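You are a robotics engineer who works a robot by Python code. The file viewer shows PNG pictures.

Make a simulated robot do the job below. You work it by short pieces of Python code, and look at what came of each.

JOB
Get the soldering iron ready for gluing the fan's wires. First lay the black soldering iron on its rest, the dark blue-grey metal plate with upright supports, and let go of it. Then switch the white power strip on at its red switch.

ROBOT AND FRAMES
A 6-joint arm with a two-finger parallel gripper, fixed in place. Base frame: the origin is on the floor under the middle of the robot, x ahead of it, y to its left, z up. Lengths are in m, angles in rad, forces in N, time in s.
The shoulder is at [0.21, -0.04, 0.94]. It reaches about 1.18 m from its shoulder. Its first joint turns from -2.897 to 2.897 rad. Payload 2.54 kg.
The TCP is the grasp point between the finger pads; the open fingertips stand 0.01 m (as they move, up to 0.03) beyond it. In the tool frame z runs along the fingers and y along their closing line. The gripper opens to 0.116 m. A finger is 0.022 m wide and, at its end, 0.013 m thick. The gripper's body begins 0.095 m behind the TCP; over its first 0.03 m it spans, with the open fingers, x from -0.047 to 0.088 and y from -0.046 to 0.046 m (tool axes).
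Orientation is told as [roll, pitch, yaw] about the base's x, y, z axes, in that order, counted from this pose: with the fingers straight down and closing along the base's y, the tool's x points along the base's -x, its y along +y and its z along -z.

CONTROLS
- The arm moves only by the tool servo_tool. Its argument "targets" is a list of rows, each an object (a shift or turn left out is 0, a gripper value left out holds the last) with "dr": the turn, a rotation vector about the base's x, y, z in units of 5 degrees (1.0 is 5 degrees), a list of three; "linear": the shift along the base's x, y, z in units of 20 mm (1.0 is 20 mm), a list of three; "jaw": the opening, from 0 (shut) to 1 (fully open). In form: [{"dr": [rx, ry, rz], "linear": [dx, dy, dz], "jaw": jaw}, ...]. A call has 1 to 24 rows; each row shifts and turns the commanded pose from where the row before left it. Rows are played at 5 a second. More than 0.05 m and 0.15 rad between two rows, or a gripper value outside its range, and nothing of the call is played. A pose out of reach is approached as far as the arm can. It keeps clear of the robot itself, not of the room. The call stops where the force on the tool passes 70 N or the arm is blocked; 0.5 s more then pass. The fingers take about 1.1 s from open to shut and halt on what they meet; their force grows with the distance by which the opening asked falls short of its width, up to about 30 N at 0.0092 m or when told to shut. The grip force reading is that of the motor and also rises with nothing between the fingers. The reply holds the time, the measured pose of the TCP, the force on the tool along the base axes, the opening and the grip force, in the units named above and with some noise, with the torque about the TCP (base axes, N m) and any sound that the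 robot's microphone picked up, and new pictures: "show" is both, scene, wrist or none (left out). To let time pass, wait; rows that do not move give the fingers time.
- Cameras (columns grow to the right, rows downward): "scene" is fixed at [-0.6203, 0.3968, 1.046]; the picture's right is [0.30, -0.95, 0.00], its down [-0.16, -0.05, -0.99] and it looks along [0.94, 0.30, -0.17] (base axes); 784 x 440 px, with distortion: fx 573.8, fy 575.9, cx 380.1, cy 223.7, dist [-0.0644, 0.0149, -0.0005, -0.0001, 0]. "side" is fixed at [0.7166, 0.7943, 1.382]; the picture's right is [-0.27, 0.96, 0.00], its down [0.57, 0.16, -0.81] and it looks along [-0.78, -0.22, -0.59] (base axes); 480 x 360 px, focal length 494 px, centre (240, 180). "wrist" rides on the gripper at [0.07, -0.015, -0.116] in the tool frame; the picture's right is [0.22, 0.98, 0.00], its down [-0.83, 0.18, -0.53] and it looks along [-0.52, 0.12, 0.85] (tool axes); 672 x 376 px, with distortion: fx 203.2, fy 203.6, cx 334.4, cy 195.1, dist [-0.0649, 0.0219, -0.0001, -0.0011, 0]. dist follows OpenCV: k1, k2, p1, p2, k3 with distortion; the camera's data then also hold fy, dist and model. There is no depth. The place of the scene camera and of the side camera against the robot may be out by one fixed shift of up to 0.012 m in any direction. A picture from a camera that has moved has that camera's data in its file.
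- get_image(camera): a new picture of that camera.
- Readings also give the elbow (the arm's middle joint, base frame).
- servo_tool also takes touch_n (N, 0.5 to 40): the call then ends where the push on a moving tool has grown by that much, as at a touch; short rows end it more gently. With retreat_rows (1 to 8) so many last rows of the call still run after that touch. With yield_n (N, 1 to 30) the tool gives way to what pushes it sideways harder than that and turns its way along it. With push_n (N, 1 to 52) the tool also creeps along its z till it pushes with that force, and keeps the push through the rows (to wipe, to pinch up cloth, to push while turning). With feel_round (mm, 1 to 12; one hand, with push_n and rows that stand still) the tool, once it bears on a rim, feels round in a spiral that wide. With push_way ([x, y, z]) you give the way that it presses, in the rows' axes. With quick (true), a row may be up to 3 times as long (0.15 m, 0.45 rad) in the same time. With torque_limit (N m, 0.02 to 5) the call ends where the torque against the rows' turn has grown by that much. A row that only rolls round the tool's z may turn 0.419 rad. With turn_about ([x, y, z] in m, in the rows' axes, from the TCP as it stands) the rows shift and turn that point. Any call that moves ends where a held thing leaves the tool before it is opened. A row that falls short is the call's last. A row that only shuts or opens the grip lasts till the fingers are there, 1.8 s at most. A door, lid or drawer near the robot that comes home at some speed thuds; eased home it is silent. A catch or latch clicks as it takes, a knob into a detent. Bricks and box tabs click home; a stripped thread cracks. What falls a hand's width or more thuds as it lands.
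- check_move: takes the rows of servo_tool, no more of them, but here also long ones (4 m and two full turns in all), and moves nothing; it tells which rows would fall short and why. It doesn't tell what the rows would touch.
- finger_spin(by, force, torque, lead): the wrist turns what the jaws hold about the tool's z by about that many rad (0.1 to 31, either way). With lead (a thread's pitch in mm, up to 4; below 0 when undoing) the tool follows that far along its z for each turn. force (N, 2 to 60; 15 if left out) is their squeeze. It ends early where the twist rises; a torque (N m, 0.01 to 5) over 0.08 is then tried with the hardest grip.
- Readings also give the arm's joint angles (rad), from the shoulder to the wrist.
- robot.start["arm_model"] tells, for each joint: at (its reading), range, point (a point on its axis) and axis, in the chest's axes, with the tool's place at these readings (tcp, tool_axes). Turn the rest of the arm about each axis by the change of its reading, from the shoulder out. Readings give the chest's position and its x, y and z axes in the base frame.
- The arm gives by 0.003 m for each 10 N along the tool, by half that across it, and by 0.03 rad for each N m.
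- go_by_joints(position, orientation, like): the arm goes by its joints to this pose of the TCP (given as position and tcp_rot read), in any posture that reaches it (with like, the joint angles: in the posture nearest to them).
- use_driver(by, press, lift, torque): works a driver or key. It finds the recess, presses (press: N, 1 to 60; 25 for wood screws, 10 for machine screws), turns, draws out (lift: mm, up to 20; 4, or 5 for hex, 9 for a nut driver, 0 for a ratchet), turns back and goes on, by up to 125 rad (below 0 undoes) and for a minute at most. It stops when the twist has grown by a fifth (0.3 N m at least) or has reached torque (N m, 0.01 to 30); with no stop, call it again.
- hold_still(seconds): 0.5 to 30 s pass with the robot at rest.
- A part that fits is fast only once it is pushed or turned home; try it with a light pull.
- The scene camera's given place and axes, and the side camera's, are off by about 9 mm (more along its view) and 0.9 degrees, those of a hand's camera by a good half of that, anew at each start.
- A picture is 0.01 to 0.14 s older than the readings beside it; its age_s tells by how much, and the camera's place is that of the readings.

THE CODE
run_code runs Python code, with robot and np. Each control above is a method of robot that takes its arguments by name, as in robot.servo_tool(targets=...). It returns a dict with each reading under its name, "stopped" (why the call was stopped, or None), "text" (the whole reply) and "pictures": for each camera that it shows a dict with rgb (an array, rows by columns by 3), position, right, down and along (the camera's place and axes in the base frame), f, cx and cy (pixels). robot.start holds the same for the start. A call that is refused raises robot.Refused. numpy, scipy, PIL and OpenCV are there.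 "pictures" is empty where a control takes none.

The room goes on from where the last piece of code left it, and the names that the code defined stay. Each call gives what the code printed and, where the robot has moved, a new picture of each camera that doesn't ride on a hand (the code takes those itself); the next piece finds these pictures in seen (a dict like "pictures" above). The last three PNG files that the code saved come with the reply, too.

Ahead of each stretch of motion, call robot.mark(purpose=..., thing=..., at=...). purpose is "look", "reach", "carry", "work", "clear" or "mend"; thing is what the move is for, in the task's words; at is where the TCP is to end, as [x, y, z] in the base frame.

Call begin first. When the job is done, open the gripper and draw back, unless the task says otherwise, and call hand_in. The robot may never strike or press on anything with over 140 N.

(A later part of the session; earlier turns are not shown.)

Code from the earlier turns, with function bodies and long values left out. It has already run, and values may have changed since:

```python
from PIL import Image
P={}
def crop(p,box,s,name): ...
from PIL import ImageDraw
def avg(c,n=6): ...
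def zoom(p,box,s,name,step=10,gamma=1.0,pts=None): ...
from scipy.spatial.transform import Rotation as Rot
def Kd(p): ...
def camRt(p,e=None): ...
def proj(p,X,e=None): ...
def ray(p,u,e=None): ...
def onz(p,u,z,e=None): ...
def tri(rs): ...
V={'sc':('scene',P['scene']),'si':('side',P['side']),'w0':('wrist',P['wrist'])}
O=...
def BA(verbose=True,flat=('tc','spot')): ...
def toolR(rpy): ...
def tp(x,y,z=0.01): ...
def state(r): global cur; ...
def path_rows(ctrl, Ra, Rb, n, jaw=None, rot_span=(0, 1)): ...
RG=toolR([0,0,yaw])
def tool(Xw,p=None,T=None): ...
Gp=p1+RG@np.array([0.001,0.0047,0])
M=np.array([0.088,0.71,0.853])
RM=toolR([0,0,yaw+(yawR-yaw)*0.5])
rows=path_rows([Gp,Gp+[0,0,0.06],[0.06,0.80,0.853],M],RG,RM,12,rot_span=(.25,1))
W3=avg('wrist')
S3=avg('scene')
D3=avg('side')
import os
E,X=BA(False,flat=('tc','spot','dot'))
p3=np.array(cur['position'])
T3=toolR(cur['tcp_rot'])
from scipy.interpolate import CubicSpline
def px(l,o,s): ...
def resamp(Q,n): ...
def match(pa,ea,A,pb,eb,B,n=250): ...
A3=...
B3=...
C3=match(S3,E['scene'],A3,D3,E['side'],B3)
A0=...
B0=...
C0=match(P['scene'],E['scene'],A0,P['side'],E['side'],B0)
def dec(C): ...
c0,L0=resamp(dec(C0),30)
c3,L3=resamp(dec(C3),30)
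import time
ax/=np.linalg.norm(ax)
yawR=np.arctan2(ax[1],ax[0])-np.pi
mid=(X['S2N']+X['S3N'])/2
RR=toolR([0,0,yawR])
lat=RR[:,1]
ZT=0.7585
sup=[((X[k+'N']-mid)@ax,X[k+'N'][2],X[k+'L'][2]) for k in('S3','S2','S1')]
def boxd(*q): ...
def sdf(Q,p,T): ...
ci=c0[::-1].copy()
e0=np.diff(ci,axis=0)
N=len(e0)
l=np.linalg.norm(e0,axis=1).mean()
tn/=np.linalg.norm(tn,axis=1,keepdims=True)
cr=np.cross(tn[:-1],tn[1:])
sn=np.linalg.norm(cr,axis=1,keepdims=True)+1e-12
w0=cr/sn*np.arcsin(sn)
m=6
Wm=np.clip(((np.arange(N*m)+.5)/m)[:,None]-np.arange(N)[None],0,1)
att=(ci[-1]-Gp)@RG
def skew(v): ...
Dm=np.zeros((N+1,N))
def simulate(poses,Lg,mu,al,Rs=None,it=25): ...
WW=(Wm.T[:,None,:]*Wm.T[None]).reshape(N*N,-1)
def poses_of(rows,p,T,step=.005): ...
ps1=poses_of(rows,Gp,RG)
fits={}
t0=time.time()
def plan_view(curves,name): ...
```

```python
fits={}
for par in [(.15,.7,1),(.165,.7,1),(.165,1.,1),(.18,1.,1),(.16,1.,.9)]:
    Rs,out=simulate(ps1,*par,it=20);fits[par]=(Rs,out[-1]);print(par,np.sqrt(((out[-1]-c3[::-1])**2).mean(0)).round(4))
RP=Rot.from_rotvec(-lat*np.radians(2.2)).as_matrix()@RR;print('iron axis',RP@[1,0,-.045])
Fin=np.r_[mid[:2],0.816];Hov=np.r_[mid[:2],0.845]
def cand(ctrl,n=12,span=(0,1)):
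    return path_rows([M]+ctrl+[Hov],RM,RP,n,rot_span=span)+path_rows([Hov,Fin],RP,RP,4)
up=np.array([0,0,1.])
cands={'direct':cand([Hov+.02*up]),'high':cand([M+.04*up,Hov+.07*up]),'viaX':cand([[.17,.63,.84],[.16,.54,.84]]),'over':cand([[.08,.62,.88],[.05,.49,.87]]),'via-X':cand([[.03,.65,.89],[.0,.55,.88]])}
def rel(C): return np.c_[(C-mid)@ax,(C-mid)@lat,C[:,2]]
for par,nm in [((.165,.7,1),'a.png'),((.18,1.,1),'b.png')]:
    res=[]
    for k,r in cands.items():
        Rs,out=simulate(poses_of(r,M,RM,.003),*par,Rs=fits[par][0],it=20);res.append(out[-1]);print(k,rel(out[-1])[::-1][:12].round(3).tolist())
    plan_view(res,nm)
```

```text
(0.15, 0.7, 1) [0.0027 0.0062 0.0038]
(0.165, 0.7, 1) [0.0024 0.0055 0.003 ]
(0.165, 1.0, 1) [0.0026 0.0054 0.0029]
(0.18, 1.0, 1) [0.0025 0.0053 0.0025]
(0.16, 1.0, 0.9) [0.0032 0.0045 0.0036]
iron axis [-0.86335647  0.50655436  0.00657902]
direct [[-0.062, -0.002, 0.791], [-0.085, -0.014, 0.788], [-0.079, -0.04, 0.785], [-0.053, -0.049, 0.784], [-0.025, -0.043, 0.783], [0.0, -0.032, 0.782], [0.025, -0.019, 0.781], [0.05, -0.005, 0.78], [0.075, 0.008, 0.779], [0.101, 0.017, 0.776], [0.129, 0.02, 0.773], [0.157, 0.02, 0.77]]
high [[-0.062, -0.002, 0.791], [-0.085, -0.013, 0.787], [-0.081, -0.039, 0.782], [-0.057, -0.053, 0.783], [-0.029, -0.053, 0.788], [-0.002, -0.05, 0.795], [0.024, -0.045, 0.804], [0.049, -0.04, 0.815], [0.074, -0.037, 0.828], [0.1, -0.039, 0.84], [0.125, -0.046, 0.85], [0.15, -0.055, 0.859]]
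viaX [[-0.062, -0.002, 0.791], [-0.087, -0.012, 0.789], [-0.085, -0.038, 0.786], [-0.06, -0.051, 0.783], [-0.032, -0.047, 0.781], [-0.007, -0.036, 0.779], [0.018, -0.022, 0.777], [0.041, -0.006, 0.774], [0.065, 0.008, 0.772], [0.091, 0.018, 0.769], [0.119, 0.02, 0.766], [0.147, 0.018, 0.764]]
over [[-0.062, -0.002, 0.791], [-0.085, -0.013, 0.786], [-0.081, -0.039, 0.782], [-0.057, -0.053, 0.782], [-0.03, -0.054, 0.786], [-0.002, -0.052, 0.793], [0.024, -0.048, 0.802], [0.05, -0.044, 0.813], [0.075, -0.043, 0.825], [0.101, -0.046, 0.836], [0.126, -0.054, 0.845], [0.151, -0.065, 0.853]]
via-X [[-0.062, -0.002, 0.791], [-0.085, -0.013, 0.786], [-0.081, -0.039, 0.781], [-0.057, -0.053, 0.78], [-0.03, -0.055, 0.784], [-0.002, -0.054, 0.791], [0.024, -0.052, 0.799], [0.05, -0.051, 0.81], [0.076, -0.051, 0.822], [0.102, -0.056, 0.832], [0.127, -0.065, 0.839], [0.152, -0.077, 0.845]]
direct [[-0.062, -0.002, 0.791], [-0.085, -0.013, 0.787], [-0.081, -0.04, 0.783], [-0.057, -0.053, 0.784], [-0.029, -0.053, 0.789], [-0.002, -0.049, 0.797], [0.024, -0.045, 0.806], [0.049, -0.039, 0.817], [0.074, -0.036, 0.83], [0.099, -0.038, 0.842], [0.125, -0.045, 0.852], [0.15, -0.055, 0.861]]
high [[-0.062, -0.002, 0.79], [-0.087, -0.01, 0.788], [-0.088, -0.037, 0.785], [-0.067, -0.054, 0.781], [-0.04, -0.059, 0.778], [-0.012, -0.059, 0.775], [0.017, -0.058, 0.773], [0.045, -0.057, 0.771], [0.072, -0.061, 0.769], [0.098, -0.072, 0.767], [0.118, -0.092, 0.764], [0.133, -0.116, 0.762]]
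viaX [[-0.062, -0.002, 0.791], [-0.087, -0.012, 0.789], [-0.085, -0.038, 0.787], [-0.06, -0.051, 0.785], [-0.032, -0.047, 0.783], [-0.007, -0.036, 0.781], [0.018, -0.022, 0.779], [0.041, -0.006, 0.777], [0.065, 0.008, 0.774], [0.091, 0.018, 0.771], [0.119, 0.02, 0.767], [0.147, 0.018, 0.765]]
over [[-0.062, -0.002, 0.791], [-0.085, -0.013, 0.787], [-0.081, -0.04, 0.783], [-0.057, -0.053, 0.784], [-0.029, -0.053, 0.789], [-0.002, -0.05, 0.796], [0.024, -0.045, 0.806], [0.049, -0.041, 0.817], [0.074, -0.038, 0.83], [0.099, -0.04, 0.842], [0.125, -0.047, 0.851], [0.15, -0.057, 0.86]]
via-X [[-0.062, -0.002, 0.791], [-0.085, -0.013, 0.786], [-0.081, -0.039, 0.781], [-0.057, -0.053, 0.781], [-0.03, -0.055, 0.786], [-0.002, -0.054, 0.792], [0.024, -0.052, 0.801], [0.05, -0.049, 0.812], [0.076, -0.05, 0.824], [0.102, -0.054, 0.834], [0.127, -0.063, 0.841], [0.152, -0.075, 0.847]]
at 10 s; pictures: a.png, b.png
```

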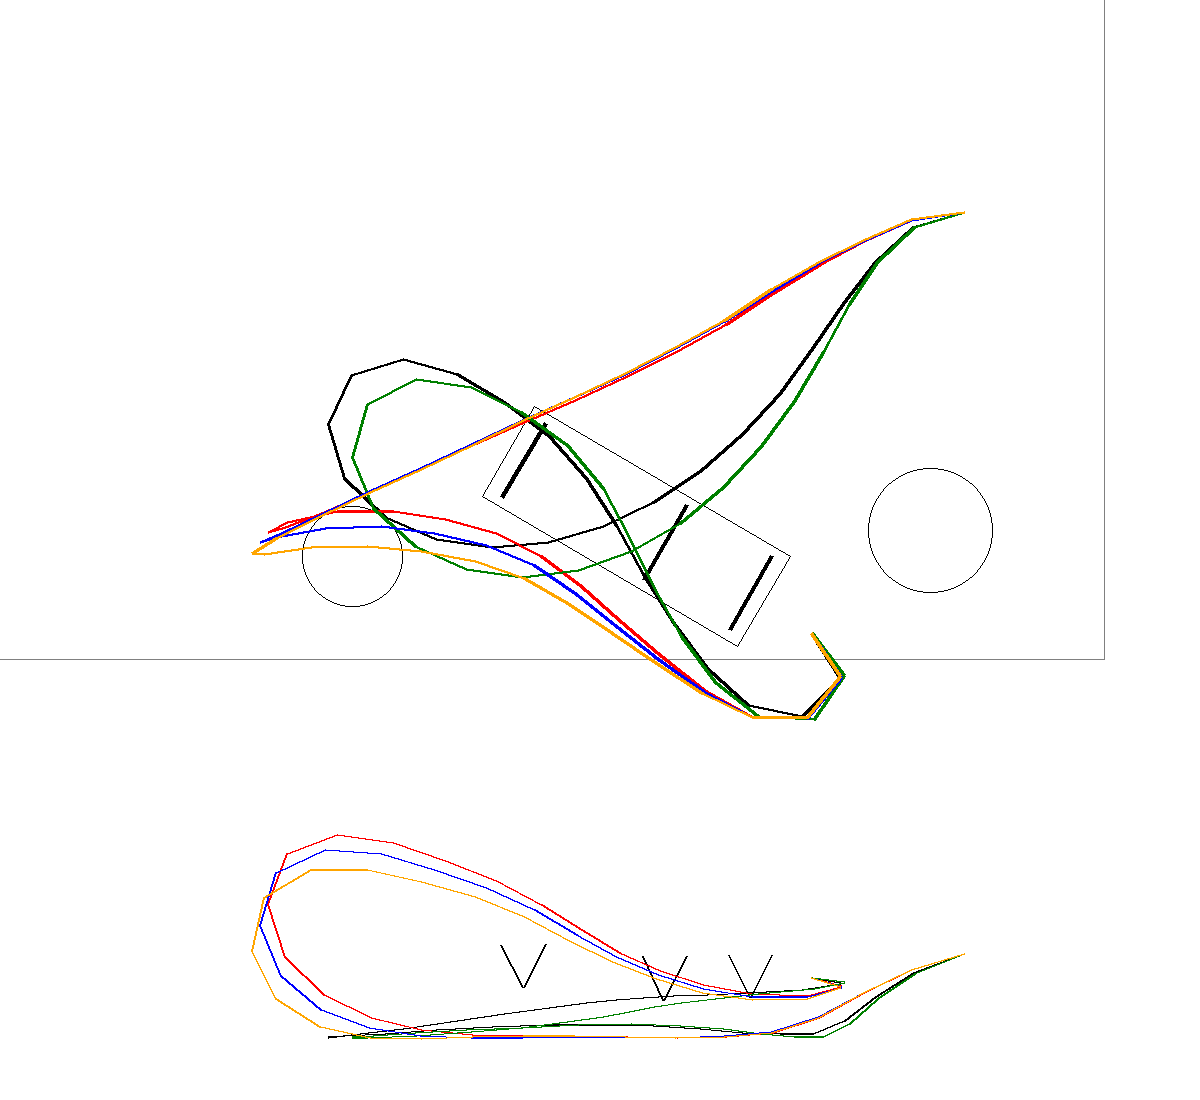

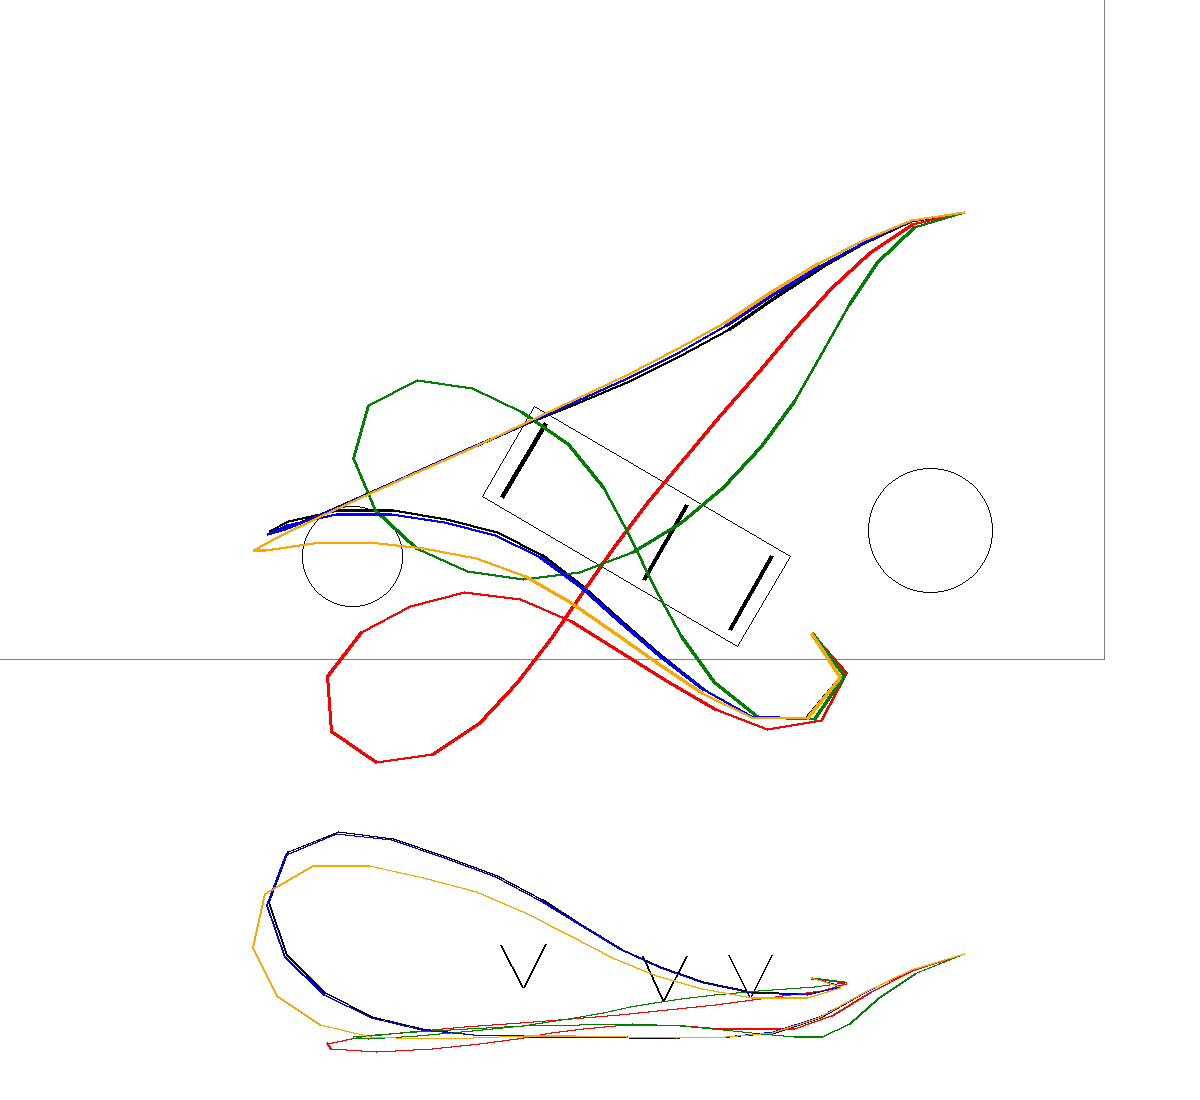

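```python
Hov=np.r_[mid[:2]-lat[:2]*0.001,0.848]
rows=path_rows([M,[.065,.67,.89],[.055,.565,.895],Hov],RM,RP,12,rot_span=(0,.85))
print(robot.check_move(targets=rows)['text'])
robot.mark(purpose='carry',thing='black soldering iron',at=Fin.tolist())
state(robot.servo_tool(targets=rows))
W4=avg('wrist');S4=avg('scene');D4=avg('side')
zoom(W4,(0,0,672,376),2,'a.png',step=50,pts=proj(W4,np.array([X[a+b] for a in('S1','S2','S3') for b in 'LNR']),E['wrist']))
zoom(S4,(0,220,500,440),3,'b.png',gamma=.8,step=50)
zoom(D4,(140,130,420,300),5,'c.png',step=20)
```

```text
every row is in reach
clock: 12.7
position: [0.0727, 0.5736, 0.8475]
tcp_rot: [-0.003, -0.042, -0.531]
ft_force: [0.4, -0.1, -0.6]
wrist_torque: [0.0, 0.0, -0.03]
finger_gap: 0.0165
finger_force: 30.3
joint angles: [-1.801, 0.51, 0.0, 2.208, -0.026, 1.6, 2.33]
elbow: [0.1613, 0.1711, 1.3269]
joints allow a turn about the tool's z of: [0.524, -5.236]
chest position: [0.2108, 0.0021, 0.94]
chest axes: [[1.0, 0.0, -0.0003], [0.0, 1.0, -0.0016], [0.0003, 0.0016, 1.0]]
at 13 s; pictures: scene, side, a.png, b.png, c.png
```

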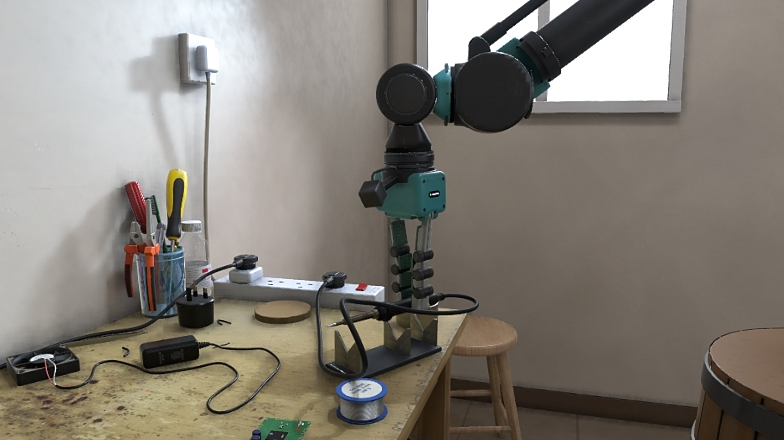

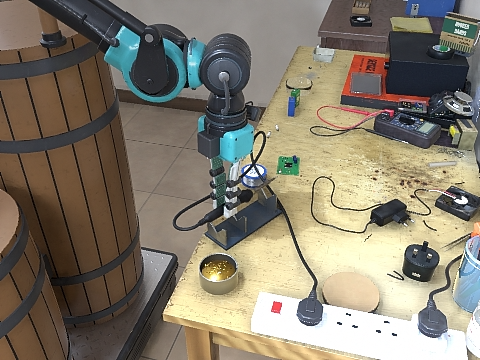

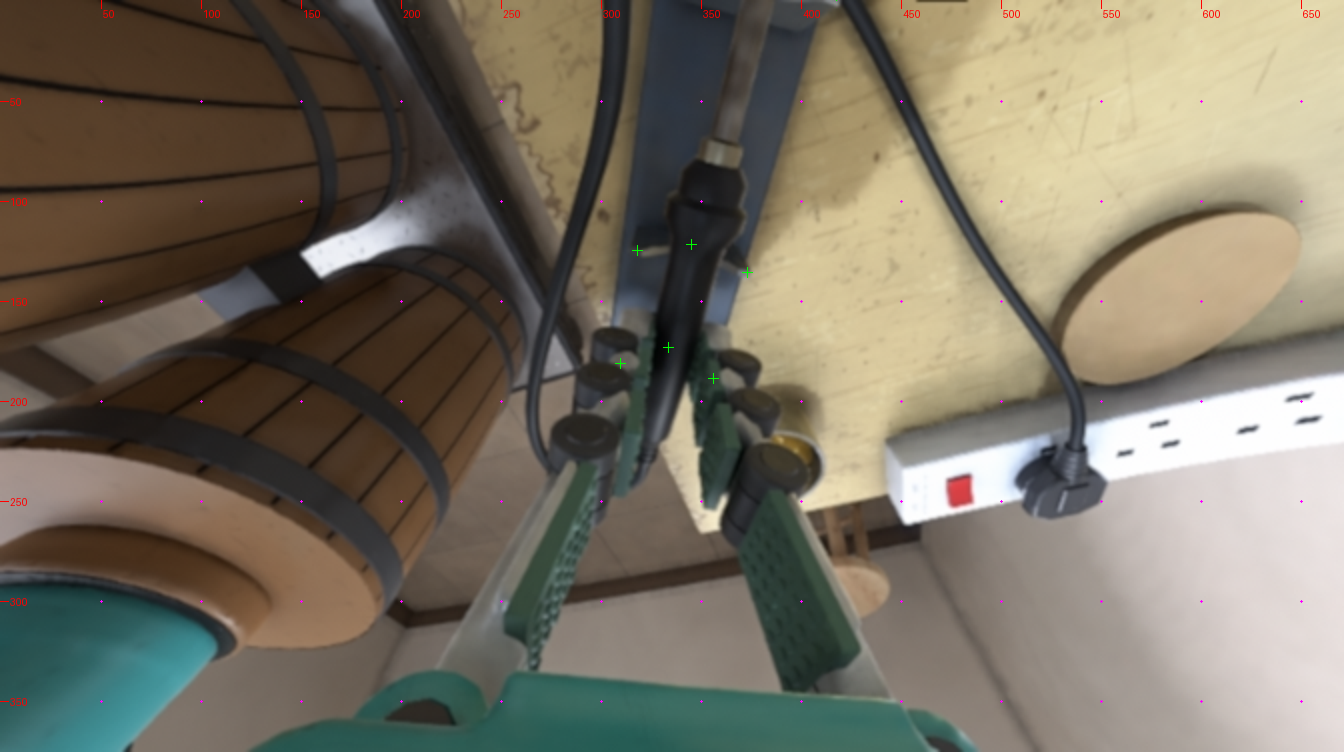

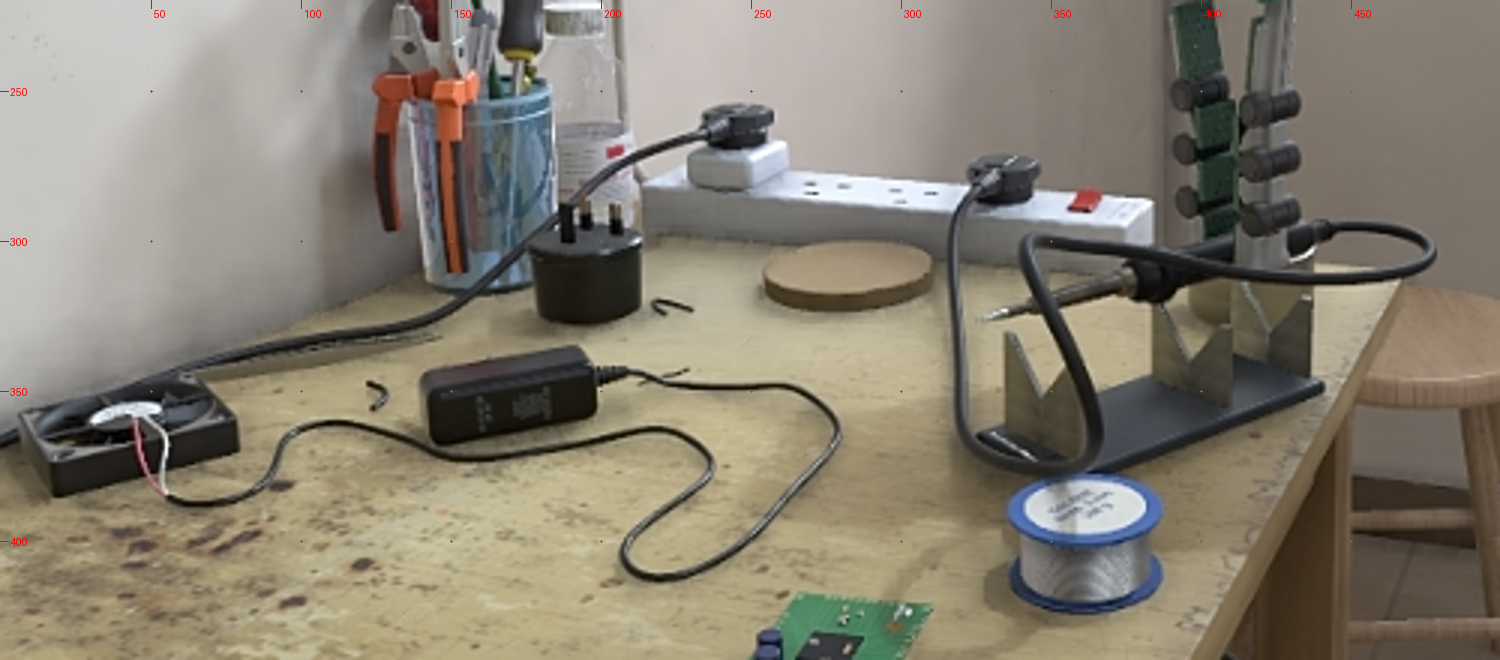

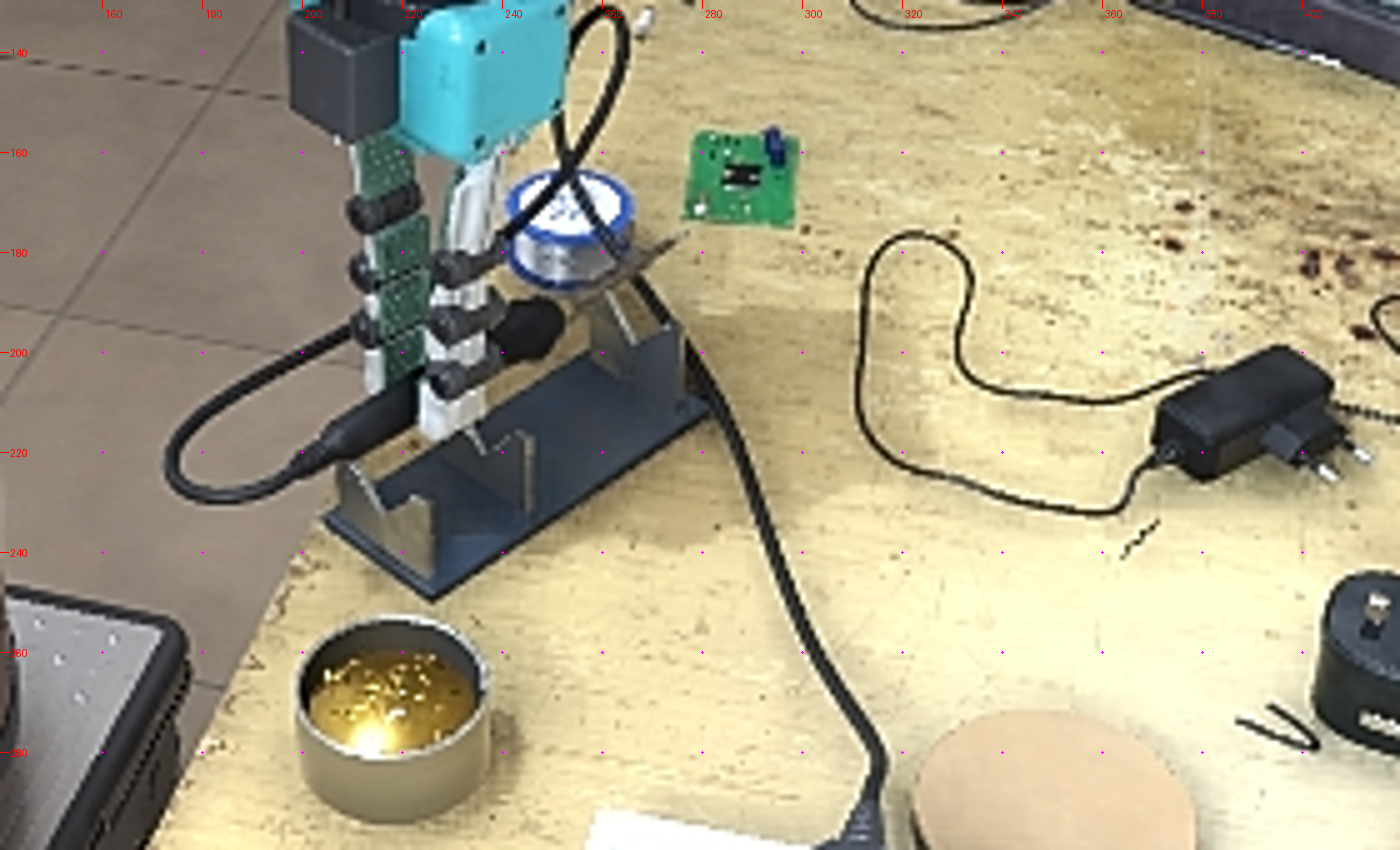

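```python
p4=np.array(cur['position']);T4=toolR(cur['tcp_rot'])
A4=px([(1335,228),(1380,227),(1420,237),(1432,255),(1410,270),(1350,276),(1280,274),(1200,266),(1130,252),(1070,243),(1035,241),(1027,260),(1045,305),(1075,360),(1095,420),(1088,455),(1055,469),(1010,463),(975,445),(961,400),(958,330),(954,260),(960,210),(975,188)],(0,220),3)
B4=px([(290,470),(250,492),(205,496),(175,475),(182,435),(230,395),(300,352),(400,300),(490,255),(560,180),(605,105),(623,45),(610,8),(580,35),(560,100),(572,175),(610,245),(660,310),(710,385),(745,465),(775,550),(815,645),(860,715),(878,755),(872,795)],(140,130),5)
C4=match(S4,E['scene'],A4,D4,E['side'],B4);c4,L4=resamp(dec(C4),30);print(L4);print(rel(c4).round(3))
axis_pts=np.array([p4+T4@[x,0,0.0228-.045*x] for x in(-.059,-.043,0,.064,.111,.141)])
zoom(S4,(310,280,490,390),8,'a.png',gamma=.8,pts=proj(S4,axis_pts,E['scene']))
zoom(D4,(165,160,295,255),10,'b.png',pts=proj(D4,axis_pts,E['side']))
zoom(W4,(280,0,520,275),5,'c.png',gamma=.8,pts=proj(W4,axis_pts,E['wrist']))
```

```text
0.8187646931635798
[[-0.061 -0.004  0.822]
 [-0.086 -0.011  0.82 ]
 [-0.087 -0.038  0.819]
 [-0.065 -0.054  0.816]
 [-0.037 -0.055  0.818]
 [-0.009 -0.051  0.823]
 [ 0.018 -0.044  0.828]
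 [ 0.044 -0.034  0.834]
 [ 0.07  -0.028  0.843]
 [ 0.096 -0.032  0.852]
 [ 0.121 -0.039  0.862]
 [ 0.146 -0.05   0.869]
 [ 0.168 -0.068  0.874]
 [ 0.178 -0.091  0.866]
 [ 0.17  -0.101  0.843]
 [ 0.162 -0.097  0.817]
 [ 0.155 -0.079  0.797]
 [ 0.148 -0.055  0.786]
 [ 0.143 -0.028  0.777]
 [ 0.136 -0.002  0.771]
 [ 0.125  0.024  0.766]
 [ 0.111  0.048  0.765]
 [ 0.095  0.072  0.764]
 [ 0.079  0.095  0.763]
 [ 0.063  0.118  0.764]
 [ 0.047  0.141  0.768]
 [ 0.032  0.163  0.776]
 [ 0.017  0.185  0.786]
 [-0.     0.205  0.797]
 [-0.022  0.22   0.805]]
at 13 s; pictures: a.png, b.png, c.png
```

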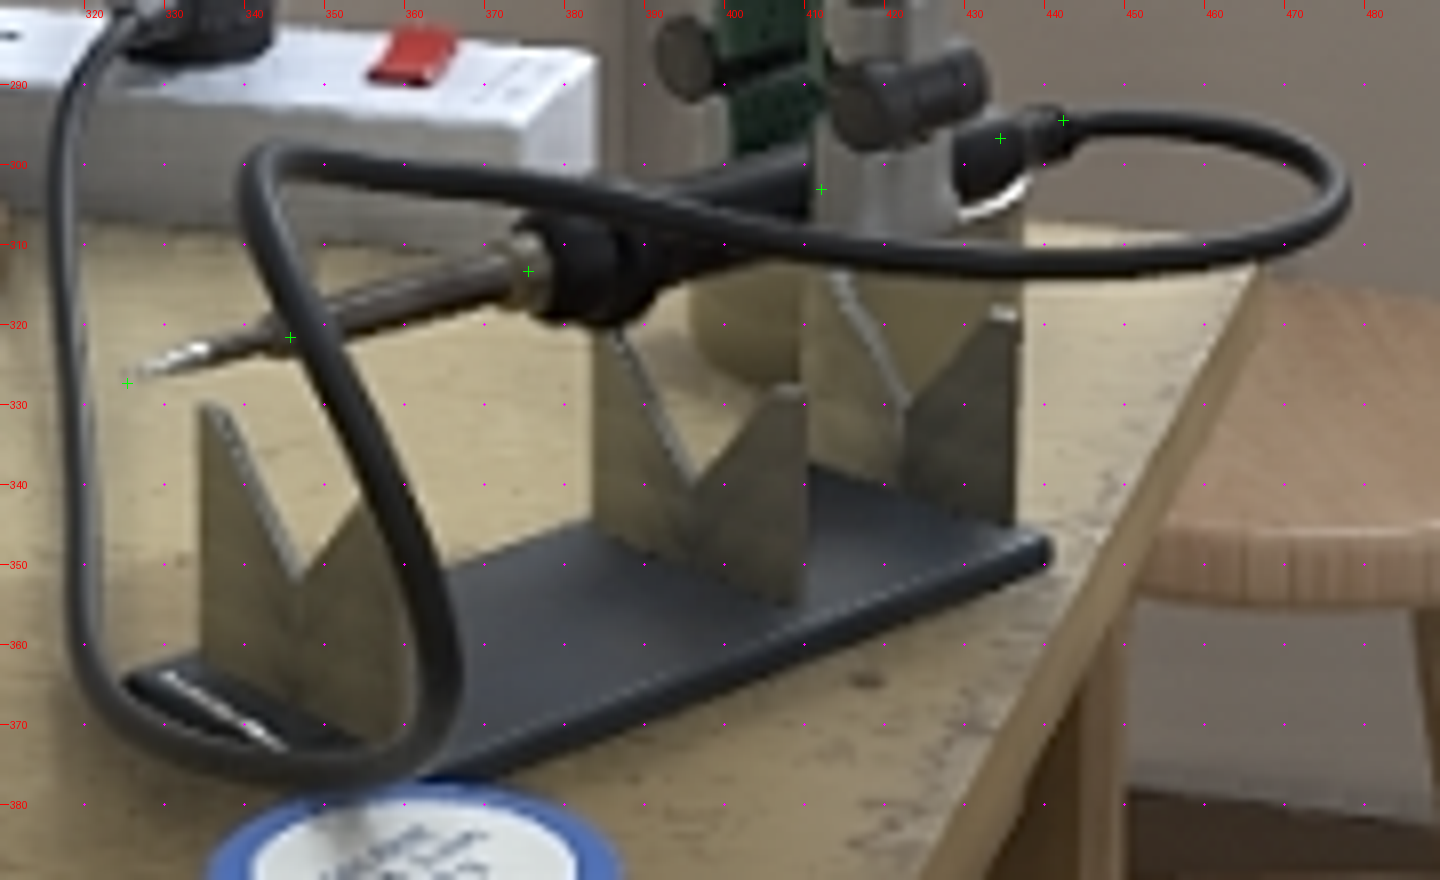

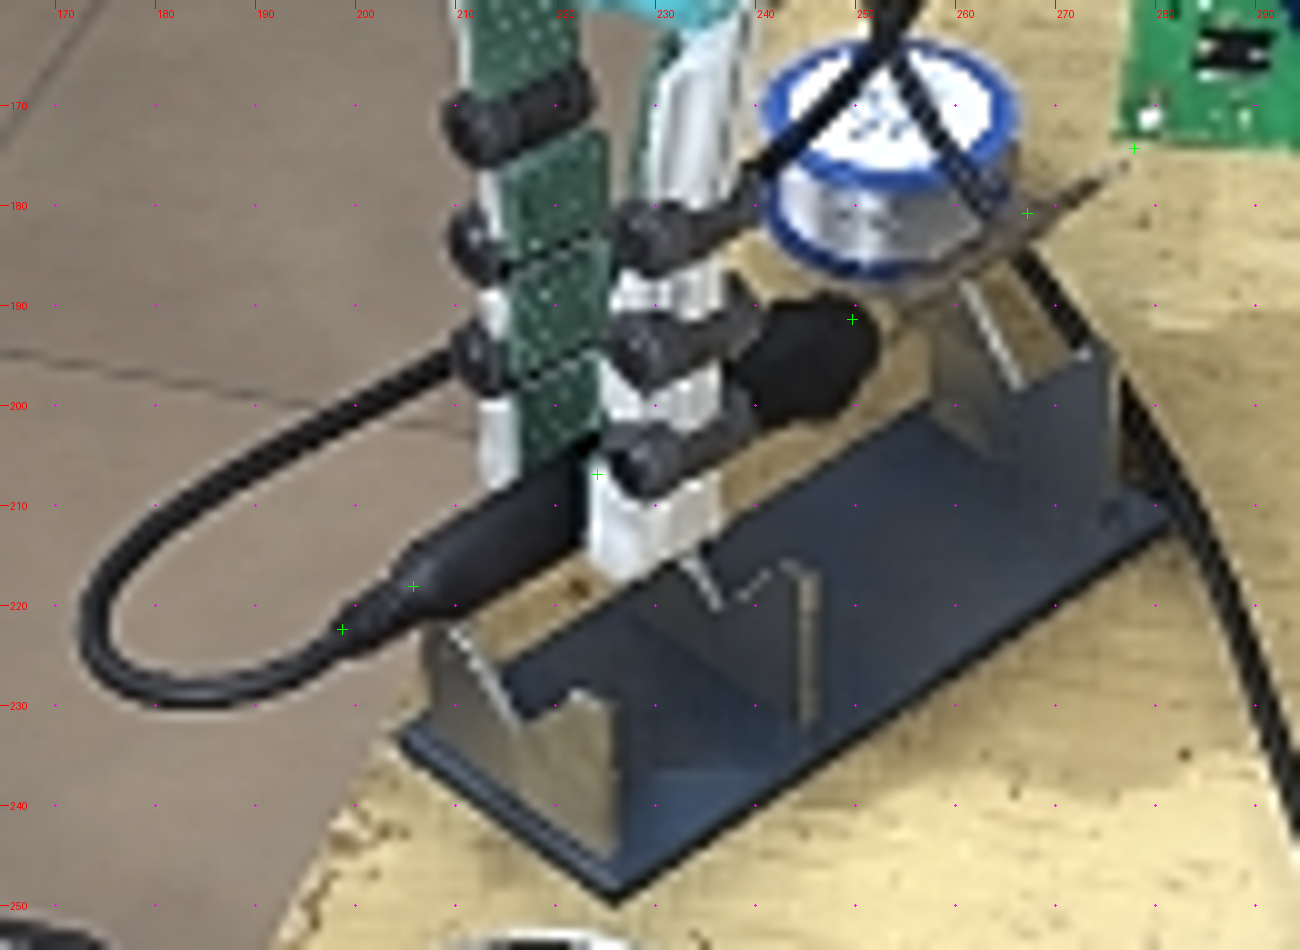

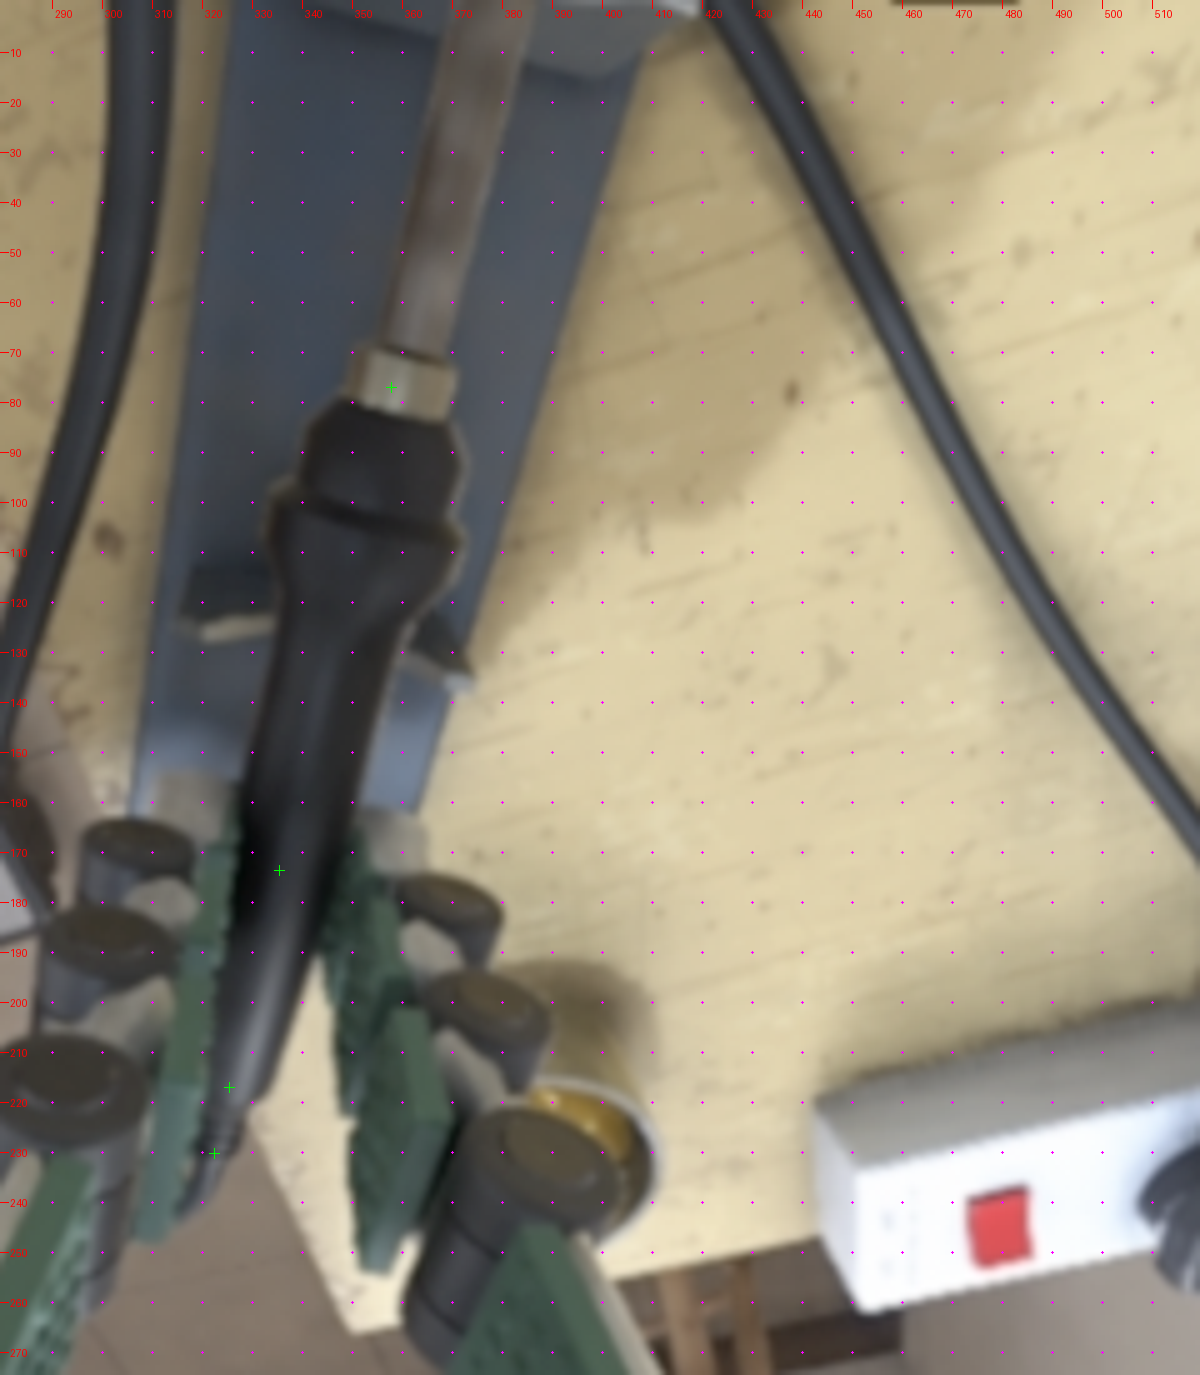

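```python
Fin=Hov+lat*0.0007+ax*0.002;Fin[2]=0.8135
pre=Fin+up*0.007
rows=[dict(linear=((pre-Hov)/6/.02).tolist()) for i in range(6)]+[dict(linear=[0,0,-d/.02]) for d in(.002,.0015,.0015,.001,.001)]
robot.mark(purpose='carry',thing='black soldering iron',at=Fin.tolist())
state(robot.servo_tool(targets=rows,touch_n=2.5));print(cur['stopped'])
W5=avg('wrist');S5=avg('scene');D5=avg('side')
zoom(S5,(310,280,490,410),8,'a.png',gamma=.8)
zoom(D5,(165,140,295,255),10,'b.png')
zoom(W5,(230,0,560,290),4,'c.png',gamma=.8,step=20)
```

```text
clock: 15.0
position: [0.0713, 0.5744, 0.819]
tcp_rot: [-0.003, -0.042, -0.531]
ft_force: [0.1, 0.9, -0.3]
wrist_torque: [0.0, -0.02, -0.05]
finger_gap: 0.0165
finger_force: 29.7
joint angles: [-1.805, 0.552, 0.0, 2.269, -0.028, 1.6, 2.334]
elbow: [0.1571, 0.1875, 1.3181]
joints allow a turn about the tool's z of: [0.524, -5.236]
chest position: [0.2108, 0.0021, 0.94]
chest axes: [[1.0, 0.0, -0.0003], [0.0, 1.0, -0.0016], [0.0003, 0.0016, 1.0]]
stopped in row 8: the force on the tool changed by as much as was asked; the commanded pose now lies on the row's line, as far along as the tool got
stopped in row 8: the force on the tool changed by as much as was asked; the commanded pose now lies on the row's line, as far along as the tool got
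at 15 s; pictures: scene, side, a.png, b.png, c.png
```

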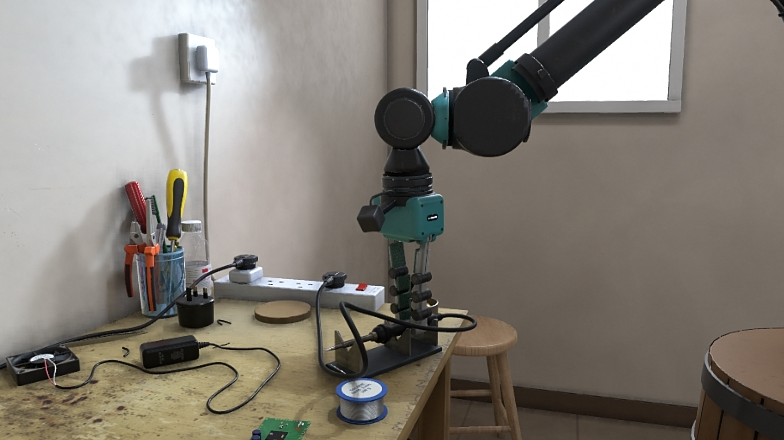

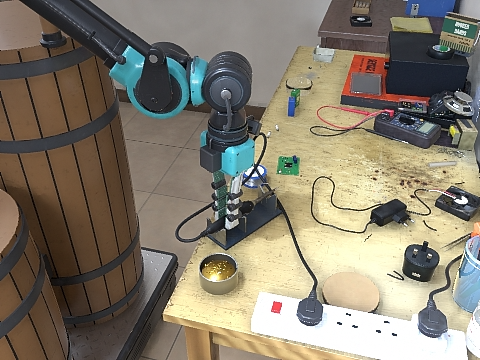

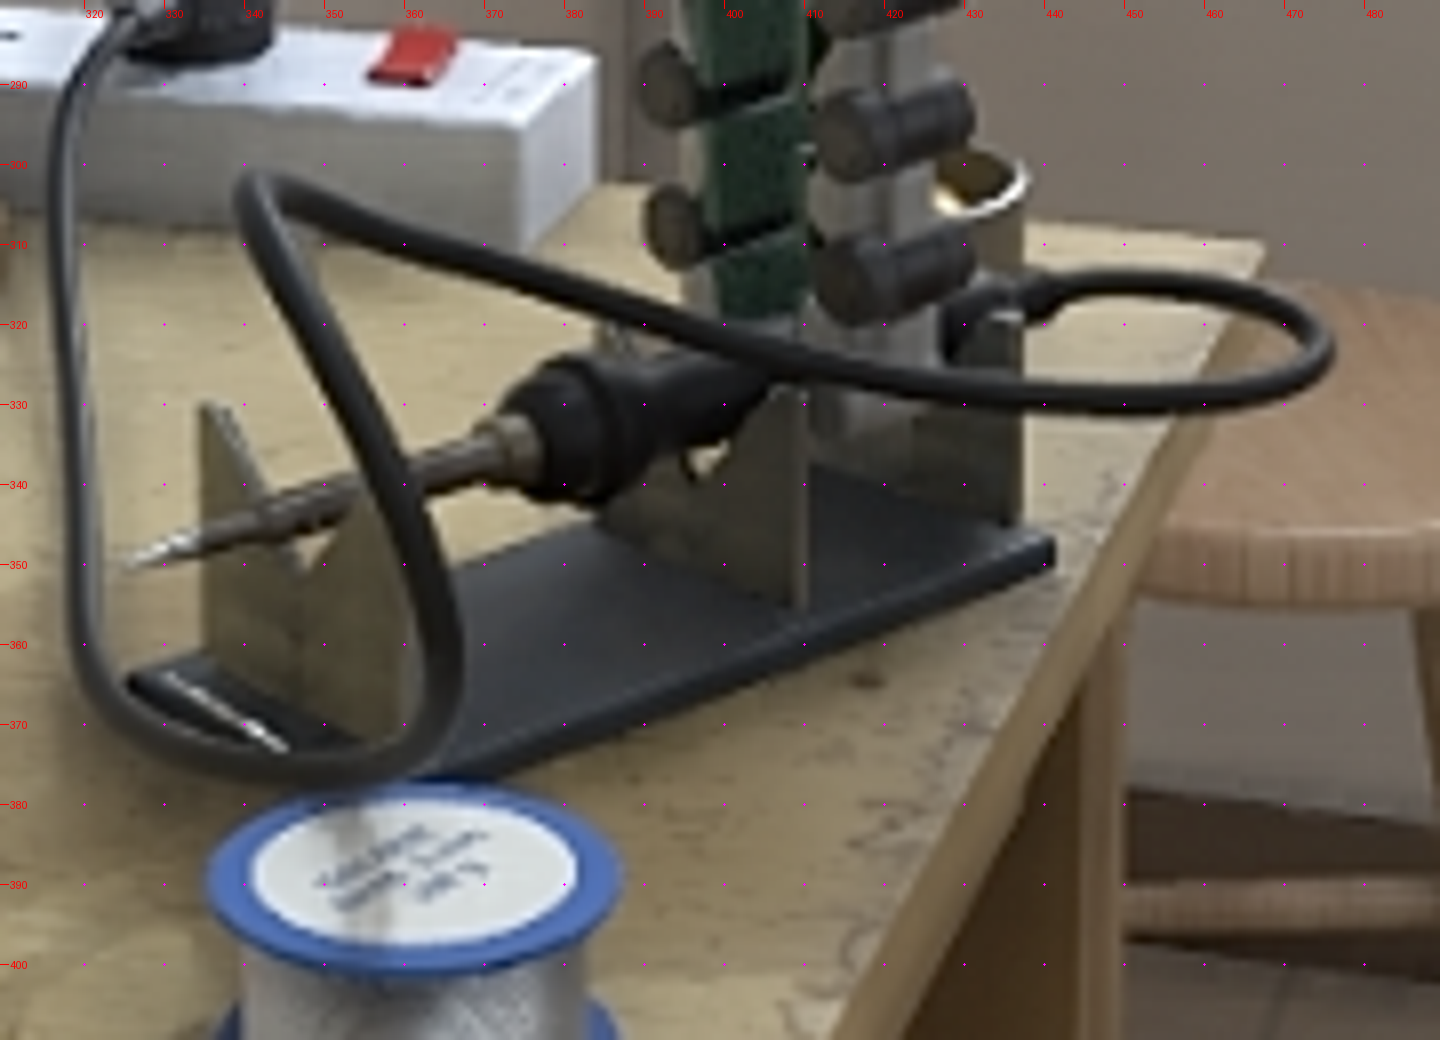

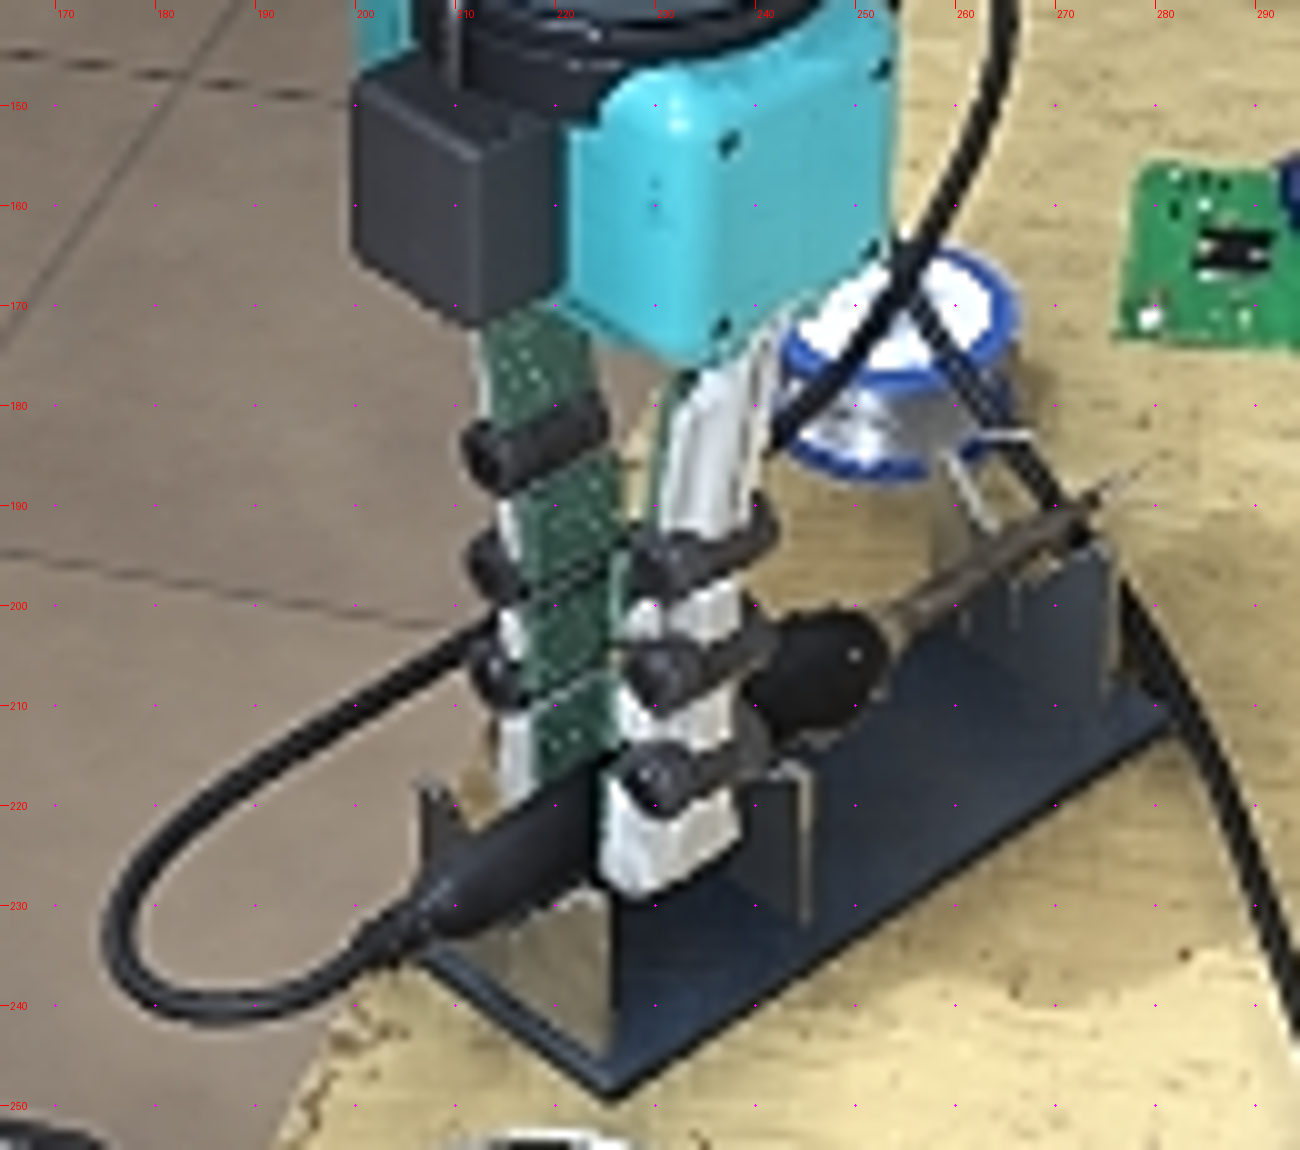

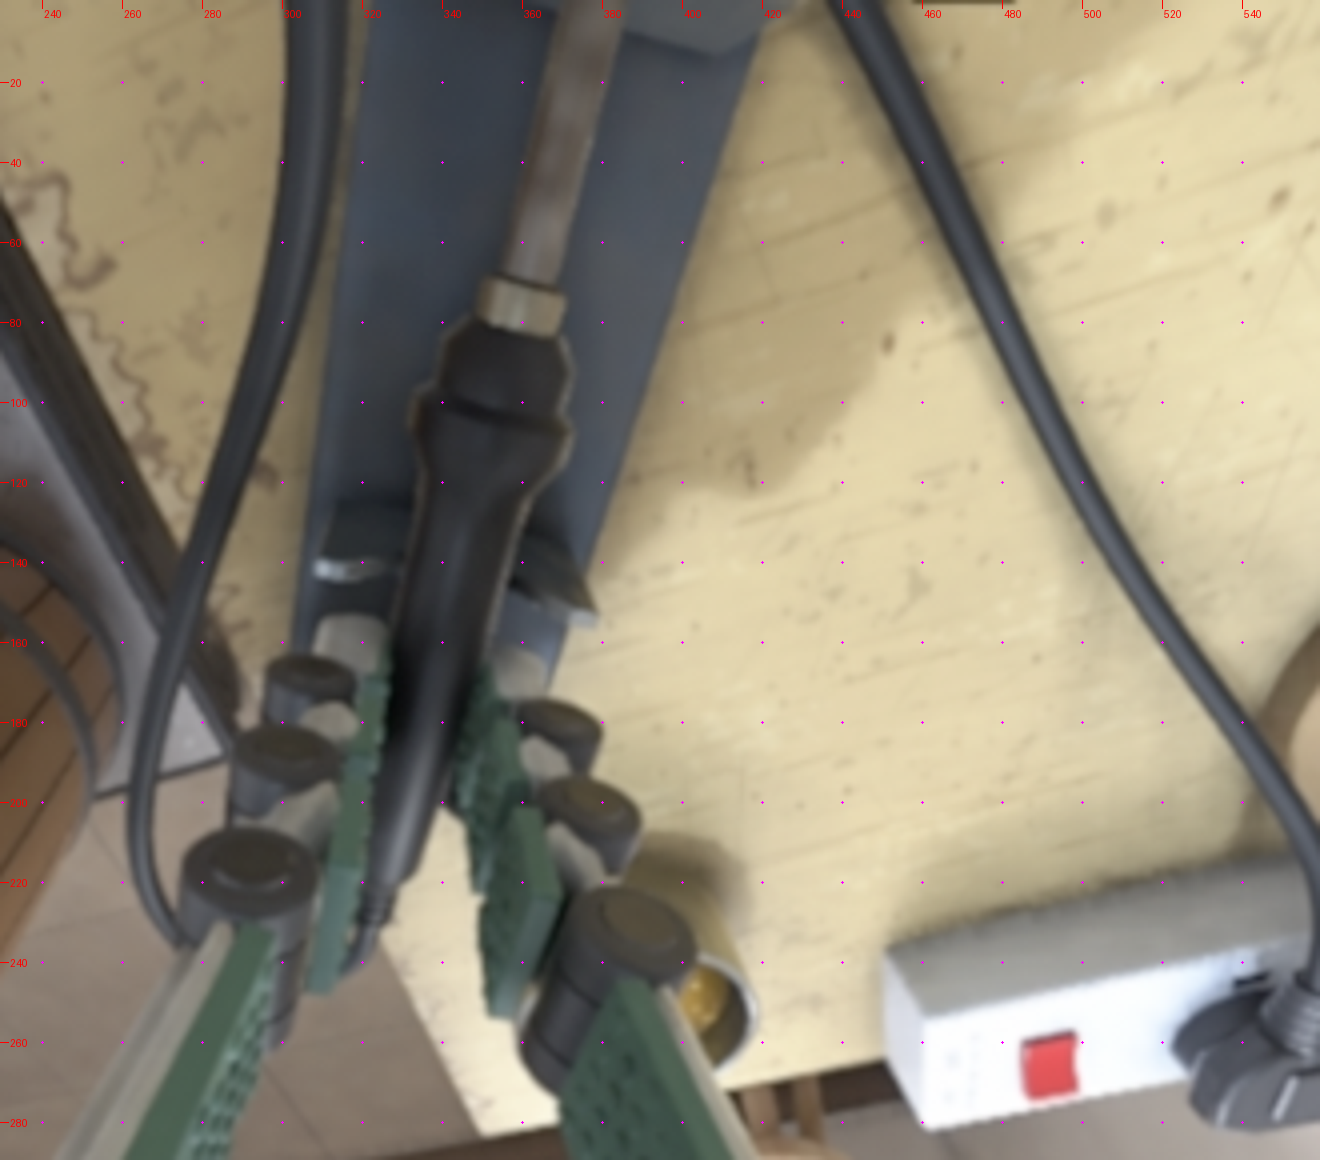

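```python
W5=avg('wrist',10)
zoom(W5,(470,248,512,284),24,'a.png',step=5)
zoom(P['scene'],(345,274,387,300),24,'b.png',step=5)
zoom(D5,(260,292,296,322),24,'c.png',step=5,gamma=2)
```

```text
at 15 s; pictures: a.png, b.png, c.png
```

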